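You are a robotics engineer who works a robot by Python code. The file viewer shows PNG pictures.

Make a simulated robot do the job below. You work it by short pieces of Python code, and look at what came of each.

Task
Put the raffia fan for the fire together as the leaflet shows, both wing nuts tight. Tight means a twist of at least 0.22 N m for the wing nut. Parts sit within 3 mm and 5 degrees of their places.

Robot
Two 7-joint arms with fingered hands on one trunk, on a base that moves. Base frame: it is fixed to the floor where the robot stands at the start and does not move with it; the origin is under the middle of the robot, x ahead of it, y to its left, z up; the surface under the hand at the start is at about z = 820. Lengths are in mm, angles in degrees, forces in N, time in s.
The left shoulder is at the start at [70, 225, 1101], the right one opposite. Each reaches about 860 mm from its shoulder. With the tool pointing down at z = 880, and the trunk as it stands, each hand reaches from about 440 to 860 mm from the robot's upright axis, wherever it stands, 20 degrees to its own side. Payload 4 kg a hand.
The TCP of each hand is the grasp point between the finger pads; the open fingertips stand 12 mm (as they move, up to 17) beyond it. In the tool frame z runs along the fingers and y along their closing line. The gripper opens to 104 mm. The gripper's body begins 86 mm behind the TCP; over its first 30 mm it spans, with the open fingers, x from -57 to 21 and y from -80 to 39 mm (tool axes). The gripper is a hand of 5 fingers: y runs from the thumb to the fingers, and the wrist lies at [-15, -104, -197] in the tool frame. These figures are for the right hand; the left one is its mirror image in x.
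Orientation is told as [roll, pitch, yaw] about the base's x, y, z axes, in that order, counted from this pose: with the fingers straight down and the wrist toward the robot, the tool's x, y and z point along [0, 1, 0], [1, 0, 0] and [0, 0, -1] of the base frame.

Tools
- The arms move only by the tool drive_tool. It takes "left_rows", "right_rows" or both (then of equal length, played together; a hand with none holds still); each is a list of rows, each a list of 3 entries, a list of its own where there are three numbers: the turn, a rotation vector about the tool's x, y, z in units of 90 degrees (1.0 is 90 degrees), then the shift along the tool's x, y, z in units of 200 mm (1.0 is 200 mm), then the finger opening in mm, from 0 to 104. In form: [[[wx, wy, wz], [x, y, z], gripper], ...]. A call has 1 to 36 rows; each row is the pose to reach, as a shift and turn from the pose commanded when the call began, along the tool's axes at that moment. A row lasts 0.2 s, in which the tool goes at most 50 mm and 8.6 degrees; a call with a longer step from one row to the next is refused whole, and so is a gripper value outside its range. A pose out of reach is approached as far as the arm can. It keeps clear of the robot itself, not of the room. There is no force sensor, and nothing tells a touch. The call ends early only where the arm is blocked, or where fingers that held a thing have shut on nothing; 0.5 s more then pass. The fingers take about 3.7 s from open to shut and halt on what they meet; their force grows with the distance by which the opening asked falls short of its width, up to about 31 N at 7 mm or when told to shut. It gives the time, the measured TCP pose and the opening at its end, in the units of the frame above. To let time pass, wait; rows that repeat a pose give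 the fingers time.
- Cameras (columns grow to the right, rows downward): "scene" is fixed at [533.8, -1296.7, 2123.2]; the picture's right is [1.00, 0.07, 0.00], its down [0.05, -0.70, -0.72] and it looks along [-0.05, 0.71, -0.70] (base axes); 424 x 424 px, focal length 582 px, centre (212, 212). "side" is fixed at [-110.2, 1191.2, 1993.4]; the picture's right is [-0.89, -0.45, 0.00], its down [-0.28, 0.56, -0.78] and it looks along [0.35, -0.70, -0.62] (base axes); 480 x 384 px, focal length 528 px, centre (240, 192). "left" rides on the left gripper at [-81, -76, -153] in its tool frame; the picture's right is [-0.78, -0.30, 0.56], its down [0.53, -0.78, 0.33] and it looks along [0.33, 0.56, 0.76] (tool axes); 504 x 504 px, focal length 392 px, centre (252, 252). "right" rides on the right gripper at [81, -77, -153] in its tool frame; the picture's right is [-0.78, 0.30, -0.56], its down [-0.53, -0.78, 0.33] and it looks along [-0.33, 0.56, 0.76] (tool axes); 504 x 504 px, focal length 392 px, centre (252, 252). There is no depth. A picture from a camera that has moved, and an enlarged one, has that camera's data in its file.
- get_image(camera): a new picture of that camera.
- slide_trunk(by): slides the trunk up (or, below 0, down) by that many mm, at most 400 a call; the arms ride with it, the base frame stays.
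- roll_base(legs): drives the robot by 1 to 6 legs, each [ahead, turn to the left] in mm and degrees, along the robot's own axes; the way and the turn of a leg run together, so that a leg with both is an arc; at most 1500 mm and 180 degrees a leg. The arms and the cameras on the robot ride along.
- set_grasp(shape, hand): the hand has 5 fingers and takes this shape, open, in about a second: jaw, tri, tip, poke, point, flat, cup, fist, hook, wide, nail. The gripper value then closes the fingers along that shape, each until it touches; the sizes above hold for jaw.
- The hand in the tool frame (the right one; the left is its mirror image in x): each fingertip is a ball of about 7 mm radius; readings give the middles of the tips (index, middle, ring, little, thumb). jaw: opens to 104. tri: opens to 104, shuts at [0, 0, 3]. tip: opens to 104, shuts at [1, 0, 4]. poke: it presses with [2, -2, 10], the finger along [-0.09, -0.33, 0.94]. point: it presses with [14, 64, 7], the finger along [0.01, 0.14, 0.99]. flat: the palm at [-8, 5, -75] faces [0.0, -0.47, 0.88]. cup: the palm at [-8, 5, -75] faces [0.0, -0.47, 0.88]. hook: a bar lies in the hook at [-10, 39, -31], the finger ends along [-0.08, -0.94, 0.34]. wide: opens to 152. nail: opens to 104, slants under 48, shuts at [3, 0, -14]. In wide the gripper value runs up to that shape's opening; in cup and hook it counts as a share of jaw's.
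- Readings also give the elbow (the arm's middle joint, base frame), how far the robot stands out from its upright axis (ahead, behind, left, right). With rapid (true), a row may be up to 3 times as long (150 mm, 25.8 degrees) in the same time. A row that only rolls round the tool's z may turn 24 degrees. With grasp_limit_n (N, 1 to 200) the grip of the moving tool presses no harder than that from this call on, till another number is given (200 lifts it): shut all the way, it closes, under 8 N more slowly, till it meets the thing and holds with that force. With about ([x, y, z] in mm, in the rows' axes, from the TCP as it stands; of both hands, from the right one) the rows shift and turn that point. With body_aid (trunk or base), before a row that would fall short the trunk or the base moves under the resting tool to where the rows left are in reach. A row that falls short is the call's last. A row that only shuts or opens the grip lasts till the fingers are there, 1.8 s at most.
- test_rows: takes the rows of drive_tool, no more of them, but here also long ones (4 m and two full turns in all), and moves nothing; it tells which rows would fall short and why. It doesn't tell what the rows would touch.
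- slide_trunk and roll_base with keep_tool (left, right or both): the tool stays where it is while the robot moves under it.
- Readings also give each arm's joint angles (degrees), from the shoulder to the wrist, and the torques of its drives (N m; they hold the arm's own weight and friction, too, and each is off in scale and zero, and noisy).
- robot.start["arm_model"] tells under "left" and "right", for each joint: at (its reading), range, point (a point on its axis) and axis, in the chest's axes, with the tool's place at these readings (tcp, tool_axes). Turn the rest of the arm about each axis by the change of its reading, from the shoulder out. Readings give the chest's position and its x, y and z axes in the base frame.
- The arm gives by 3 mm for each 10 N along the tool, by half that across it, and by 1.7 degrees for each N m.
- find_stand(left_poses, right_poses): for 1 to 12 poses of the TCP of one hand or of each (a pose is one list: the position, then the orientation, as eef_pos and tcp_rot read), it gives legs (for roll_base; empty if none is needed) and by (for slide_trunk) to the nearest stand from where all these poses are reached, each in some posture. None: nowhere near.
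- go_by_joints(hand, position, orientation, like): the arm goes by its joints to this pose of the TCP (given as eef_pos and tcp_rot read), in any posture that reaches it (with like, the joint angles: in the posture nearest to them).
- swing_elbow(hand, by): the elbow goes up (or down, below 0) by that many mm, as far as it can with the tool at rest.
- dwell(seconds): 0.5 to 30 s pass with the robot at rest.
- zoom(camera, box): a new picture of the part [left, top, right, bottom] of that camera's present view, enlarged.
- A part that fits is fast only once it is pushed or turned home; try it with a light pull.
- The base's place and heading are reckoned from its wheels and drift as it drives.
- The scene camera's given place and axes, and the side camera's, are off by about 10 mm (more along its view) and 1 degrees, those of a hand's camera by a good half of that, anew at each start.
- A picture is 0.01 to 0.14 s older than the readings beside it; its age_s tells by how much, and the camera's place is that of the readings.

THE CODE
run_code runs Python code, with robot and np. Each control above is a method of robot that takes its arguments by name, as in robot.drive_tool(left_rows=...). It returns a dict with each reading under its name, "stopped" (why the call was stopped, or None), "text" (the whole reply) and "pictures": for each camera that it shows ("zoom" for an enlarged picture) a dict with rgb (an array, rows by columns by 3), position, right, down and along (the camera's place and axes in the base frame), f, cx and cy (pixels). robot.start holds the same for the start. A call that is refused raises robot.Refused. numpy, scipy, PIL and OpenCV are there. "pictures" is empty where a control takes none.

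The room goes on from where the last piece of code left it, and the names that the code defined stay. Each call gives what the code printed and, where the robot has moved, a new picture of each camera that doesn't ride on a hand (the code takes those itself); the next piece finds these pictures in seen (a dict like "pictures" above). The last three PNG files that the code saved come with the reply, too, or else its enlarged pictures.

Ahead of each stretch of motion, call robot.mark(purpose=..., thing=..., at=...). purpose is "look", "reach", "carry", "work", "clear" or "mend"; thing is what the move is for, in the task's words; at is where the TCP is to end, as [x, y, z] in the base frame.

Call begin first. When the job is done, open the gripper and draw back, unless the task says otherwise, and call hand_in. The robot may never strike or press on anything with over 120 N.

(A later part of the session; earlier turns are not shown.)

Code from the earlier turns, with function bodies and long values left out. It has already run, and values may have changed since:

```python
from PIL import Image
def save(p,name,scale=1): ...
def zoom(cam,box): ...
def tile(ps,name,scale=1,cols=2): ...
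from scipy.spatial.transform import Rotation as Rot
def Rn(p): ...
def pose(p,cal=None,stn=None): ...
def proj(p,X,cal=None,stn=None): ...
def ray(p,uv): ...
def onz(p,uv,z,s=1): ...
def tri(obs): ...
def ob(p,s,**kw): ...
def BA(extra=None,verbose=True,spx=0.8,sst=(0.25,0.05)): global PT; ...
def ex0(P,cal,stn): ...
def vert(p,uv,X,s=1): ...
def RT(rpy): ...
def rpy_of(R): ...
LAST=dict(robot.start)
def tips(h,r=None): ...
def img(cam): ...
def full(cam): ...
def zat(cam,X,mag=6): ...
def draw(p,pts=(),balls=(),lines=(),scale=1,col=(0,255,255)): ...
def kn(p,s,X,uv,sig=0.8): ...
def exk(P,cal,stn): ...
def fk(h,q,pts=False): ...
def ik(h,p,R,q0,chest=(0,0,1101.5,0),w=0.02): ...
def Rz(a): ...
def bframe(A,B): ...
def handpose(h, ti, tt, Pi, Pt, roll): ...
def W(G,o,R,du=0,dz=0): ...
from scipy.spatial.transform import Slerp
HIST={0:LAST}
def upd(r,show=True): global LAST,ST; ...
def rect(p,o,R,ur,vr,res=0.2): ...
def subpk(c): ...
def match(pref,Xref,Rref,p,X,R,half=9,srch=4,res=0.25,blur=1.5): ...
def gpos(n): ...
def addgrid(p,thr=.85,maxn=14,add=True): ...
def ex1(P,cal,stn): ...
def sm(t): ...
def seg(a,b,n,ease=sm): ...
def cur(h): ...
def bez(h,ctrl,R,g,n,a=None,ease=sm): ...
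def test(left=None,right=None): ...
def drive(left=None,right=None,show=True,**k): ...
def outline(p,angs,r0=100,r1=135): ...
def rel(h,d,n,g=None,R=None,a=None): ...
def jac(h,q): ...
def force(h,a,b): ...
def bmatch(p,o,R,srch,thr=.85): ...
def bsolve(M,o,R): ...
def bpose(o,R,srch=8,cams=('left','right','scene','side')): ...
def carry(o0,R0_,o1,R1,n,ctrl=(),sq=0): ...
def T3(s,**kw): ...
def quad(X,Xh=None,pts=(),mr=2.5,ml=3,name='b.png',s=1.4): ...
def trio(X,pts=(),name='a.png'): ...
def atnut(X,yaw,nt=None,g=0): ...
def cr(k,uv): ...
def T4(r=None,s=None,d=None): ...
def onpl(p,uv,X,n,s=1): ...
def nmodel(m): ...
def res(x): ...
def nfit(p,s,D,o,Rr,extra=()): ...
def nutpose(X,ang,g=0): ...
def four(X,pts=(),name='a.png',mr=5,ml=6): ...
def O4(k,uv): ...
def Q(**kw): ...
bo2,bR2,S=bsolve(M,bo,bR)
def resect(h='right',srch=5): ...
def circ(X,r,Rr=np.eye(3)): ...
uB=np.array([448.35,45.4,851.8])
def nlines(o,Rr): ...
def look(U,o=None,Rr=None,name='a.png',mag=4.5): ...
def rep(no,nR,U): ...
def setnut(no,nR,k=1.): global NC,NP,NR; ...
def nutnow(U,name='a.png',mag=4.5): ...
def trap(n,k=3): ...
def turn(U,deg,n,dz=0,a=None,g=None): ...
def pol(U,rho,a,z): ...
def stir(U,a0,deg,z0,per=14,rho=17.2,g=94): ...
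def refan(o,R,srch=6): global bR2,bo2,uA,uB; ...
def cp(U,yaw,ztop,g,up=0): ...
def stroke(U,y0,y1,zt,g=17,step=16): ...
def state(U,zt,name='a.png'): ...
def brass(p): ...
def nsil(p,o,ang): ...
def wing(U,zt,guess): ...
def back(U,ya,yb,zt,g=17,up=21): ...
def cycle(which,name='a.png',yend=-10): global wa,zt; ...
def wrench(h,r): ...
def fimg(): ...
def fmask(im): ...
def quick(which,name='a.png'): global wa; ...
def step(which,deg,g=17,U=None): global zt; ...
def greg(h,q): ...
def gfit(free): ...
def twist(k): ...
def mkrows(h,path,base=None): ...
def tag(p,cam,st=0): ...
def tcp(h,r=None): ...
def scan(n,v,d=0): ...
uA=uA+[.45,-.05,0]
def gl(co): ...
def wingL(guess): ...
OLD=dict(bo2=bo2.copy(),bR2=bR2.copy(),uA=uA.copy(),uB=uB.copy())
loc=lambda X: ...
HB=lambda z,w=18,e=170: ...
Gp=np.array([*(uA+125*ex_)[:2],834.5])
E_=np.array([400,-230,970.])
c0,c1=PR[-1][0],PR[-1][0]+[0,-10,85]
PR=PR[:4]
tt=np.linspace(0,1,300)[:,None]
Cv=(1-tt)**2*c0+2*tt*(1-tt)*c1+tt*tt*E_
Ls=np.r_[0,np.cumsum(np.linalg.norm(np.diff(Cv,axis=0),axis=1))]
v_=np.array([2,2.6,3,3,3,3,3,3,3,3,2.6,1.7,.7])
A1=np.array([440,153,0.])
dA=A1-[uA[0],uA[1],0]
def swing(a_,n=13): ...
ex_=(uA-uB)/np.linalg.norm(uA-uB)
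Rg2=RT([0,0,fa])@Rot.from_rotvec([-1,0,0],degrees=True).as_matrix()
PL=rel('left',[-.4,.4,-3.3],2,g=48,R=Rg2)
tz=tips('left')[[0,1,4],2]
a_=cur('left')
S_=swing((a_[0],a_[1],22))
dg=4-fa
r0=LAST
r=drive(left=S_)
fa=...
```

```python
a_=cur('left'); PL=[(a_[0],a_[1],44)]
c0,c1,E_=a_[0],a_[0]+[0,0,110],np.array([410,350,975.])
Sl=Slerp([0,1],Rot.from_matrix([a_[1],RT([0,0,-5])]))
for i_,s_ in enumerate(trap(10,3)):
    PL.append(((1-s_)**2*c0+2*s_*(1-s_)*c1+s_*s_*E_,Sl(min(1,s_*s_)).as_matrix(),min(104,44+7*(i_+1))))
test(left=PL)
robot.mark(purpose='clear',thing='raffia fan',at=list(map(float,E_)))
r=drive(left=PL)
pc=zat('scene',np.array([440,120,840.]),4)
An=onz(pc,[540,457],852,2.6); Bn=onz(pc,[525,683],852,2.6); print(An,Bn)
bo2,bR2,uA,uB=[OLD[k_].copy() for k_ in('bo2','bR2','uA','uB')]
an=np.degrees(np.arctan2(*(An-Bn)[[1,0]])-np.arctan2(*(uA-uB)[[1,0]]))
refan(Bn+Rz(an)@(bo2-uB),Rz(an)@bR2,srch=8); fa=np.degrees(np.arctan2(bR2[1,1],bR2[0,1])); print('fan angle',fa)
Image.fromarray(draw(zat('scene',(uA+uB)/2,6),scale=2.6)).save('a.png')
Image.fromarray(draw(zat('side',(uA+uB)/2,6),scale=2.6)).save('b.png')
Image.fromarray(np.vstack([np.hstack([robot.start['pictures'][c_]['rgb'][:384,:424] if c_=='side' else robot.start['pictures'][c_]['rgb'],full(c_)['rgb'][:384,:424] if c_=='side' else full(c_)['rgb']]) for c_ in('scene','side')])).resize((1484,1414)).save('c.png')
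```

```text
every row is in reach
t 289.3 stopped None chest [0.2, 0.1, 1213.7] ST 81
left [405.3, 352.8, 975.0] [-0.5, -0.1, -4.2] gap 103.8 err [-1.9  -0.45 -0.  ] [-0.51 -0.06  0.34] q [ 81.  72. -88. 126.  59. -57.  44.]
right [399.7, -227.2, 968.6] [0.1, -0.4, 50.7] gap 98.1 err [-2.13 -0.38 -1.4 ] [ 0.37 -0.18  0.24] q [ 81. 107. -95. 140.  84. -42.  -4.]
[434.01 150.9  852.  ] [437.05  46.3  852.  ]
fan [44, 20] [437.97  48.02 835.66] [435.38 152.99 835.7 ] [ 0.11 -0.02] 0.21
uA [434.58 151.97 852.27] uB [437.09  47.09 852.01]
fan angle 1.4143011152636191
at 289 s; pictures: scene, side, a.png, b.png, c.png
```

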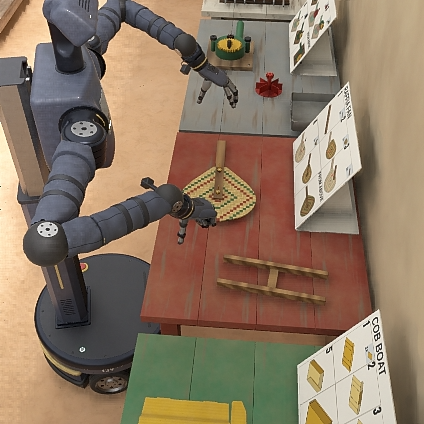

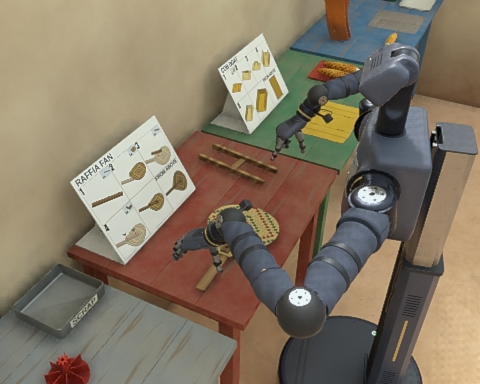

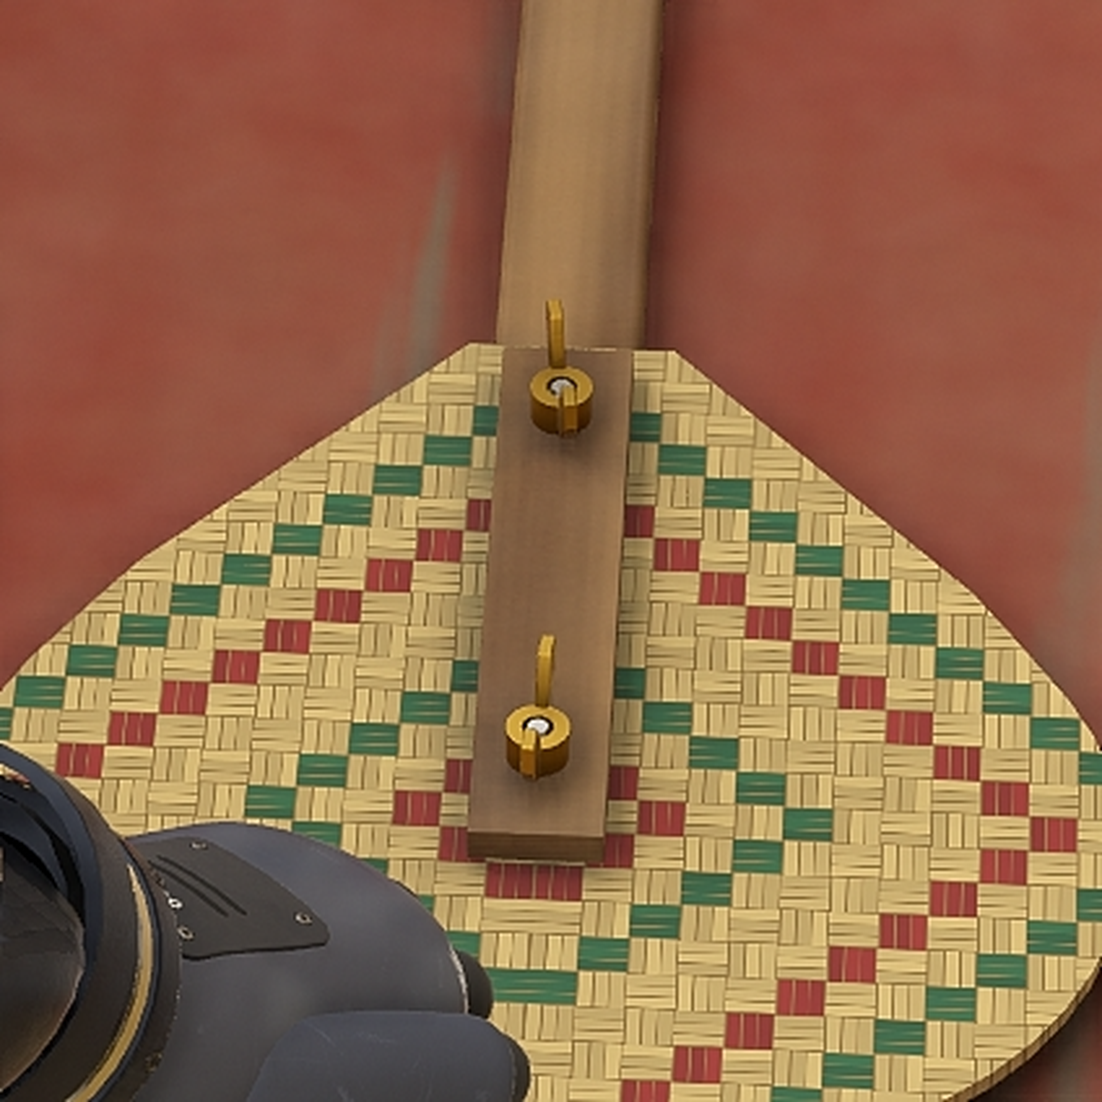

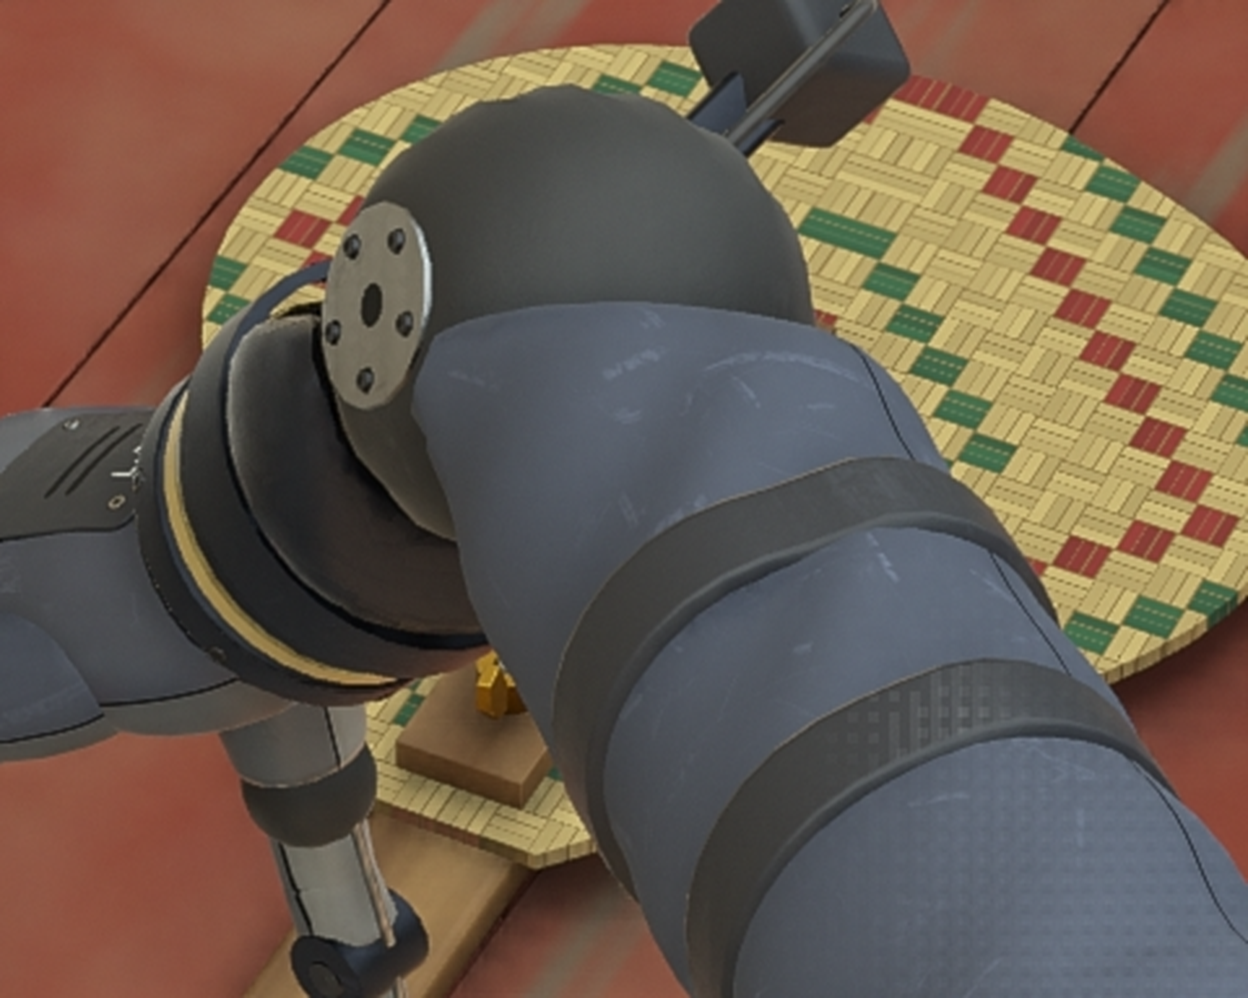

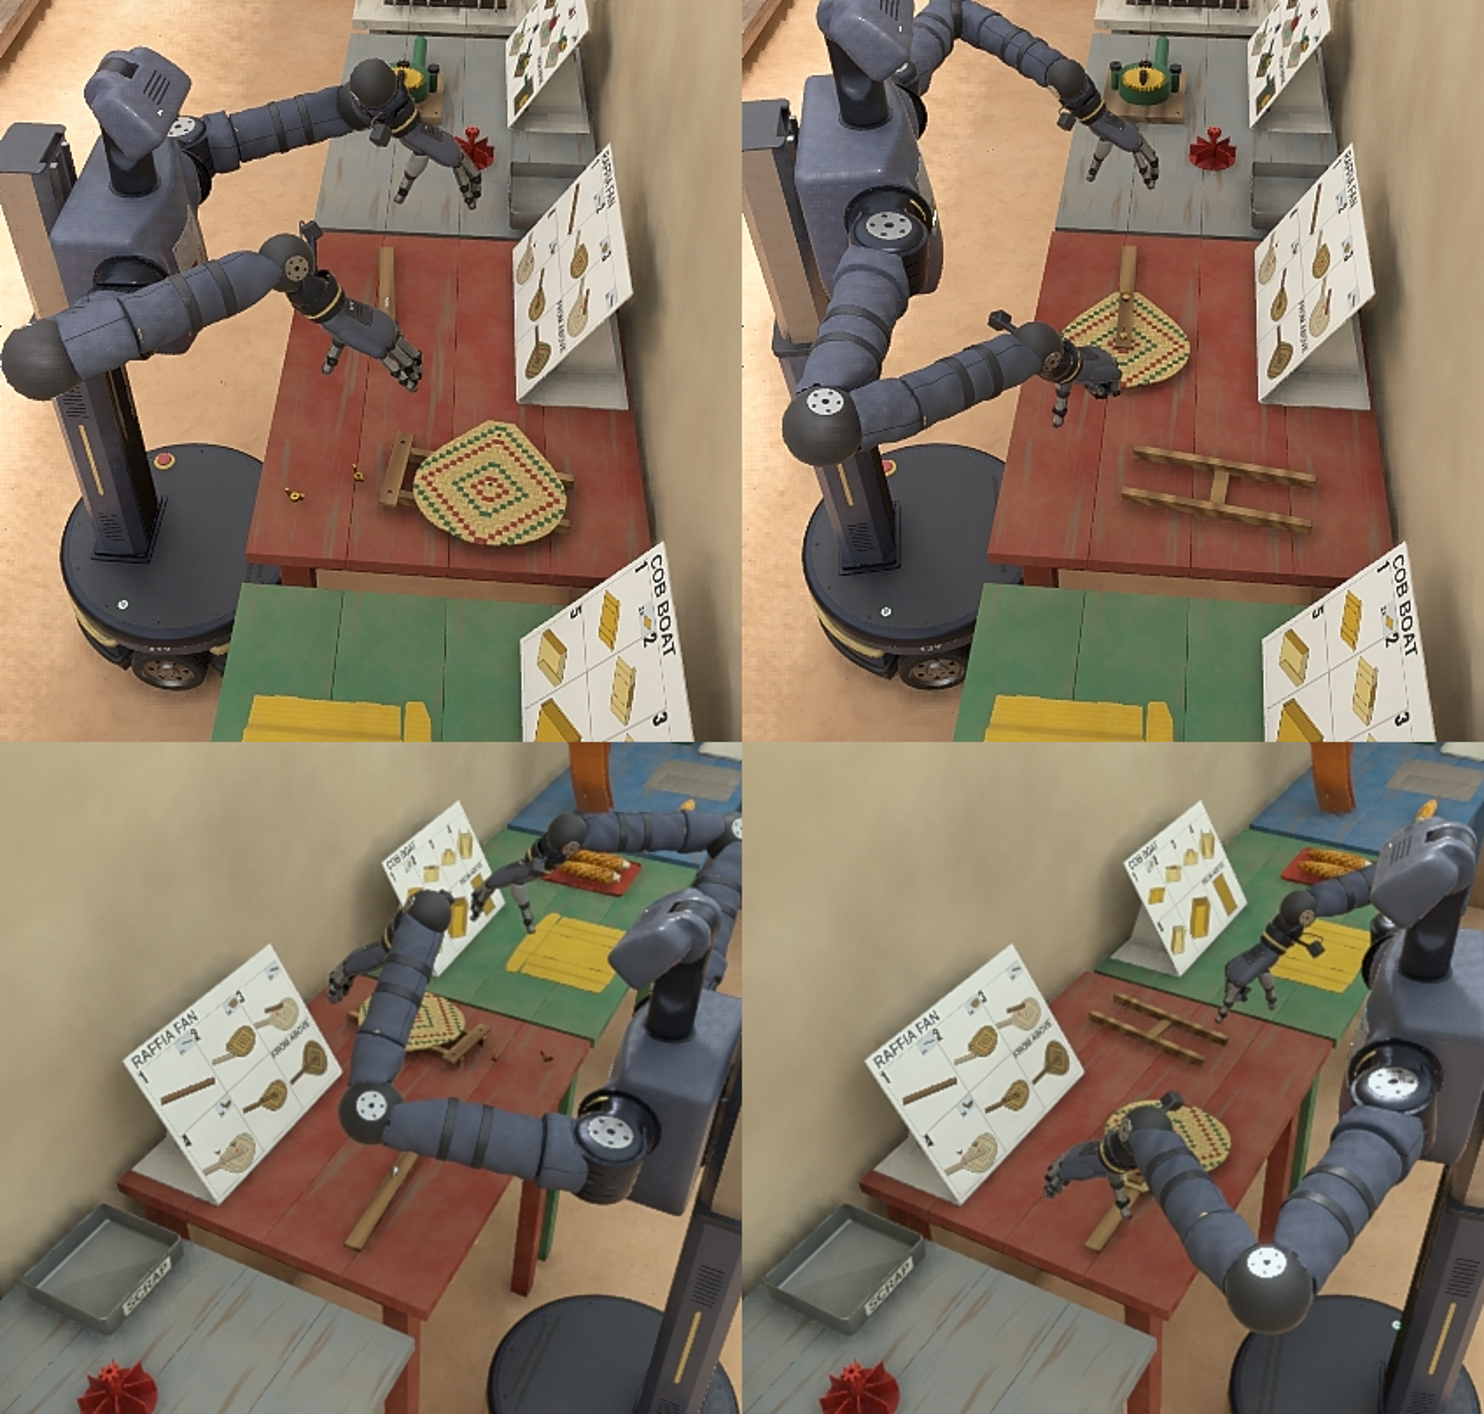

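Request:
hand_in()

```text
Handed in.
```

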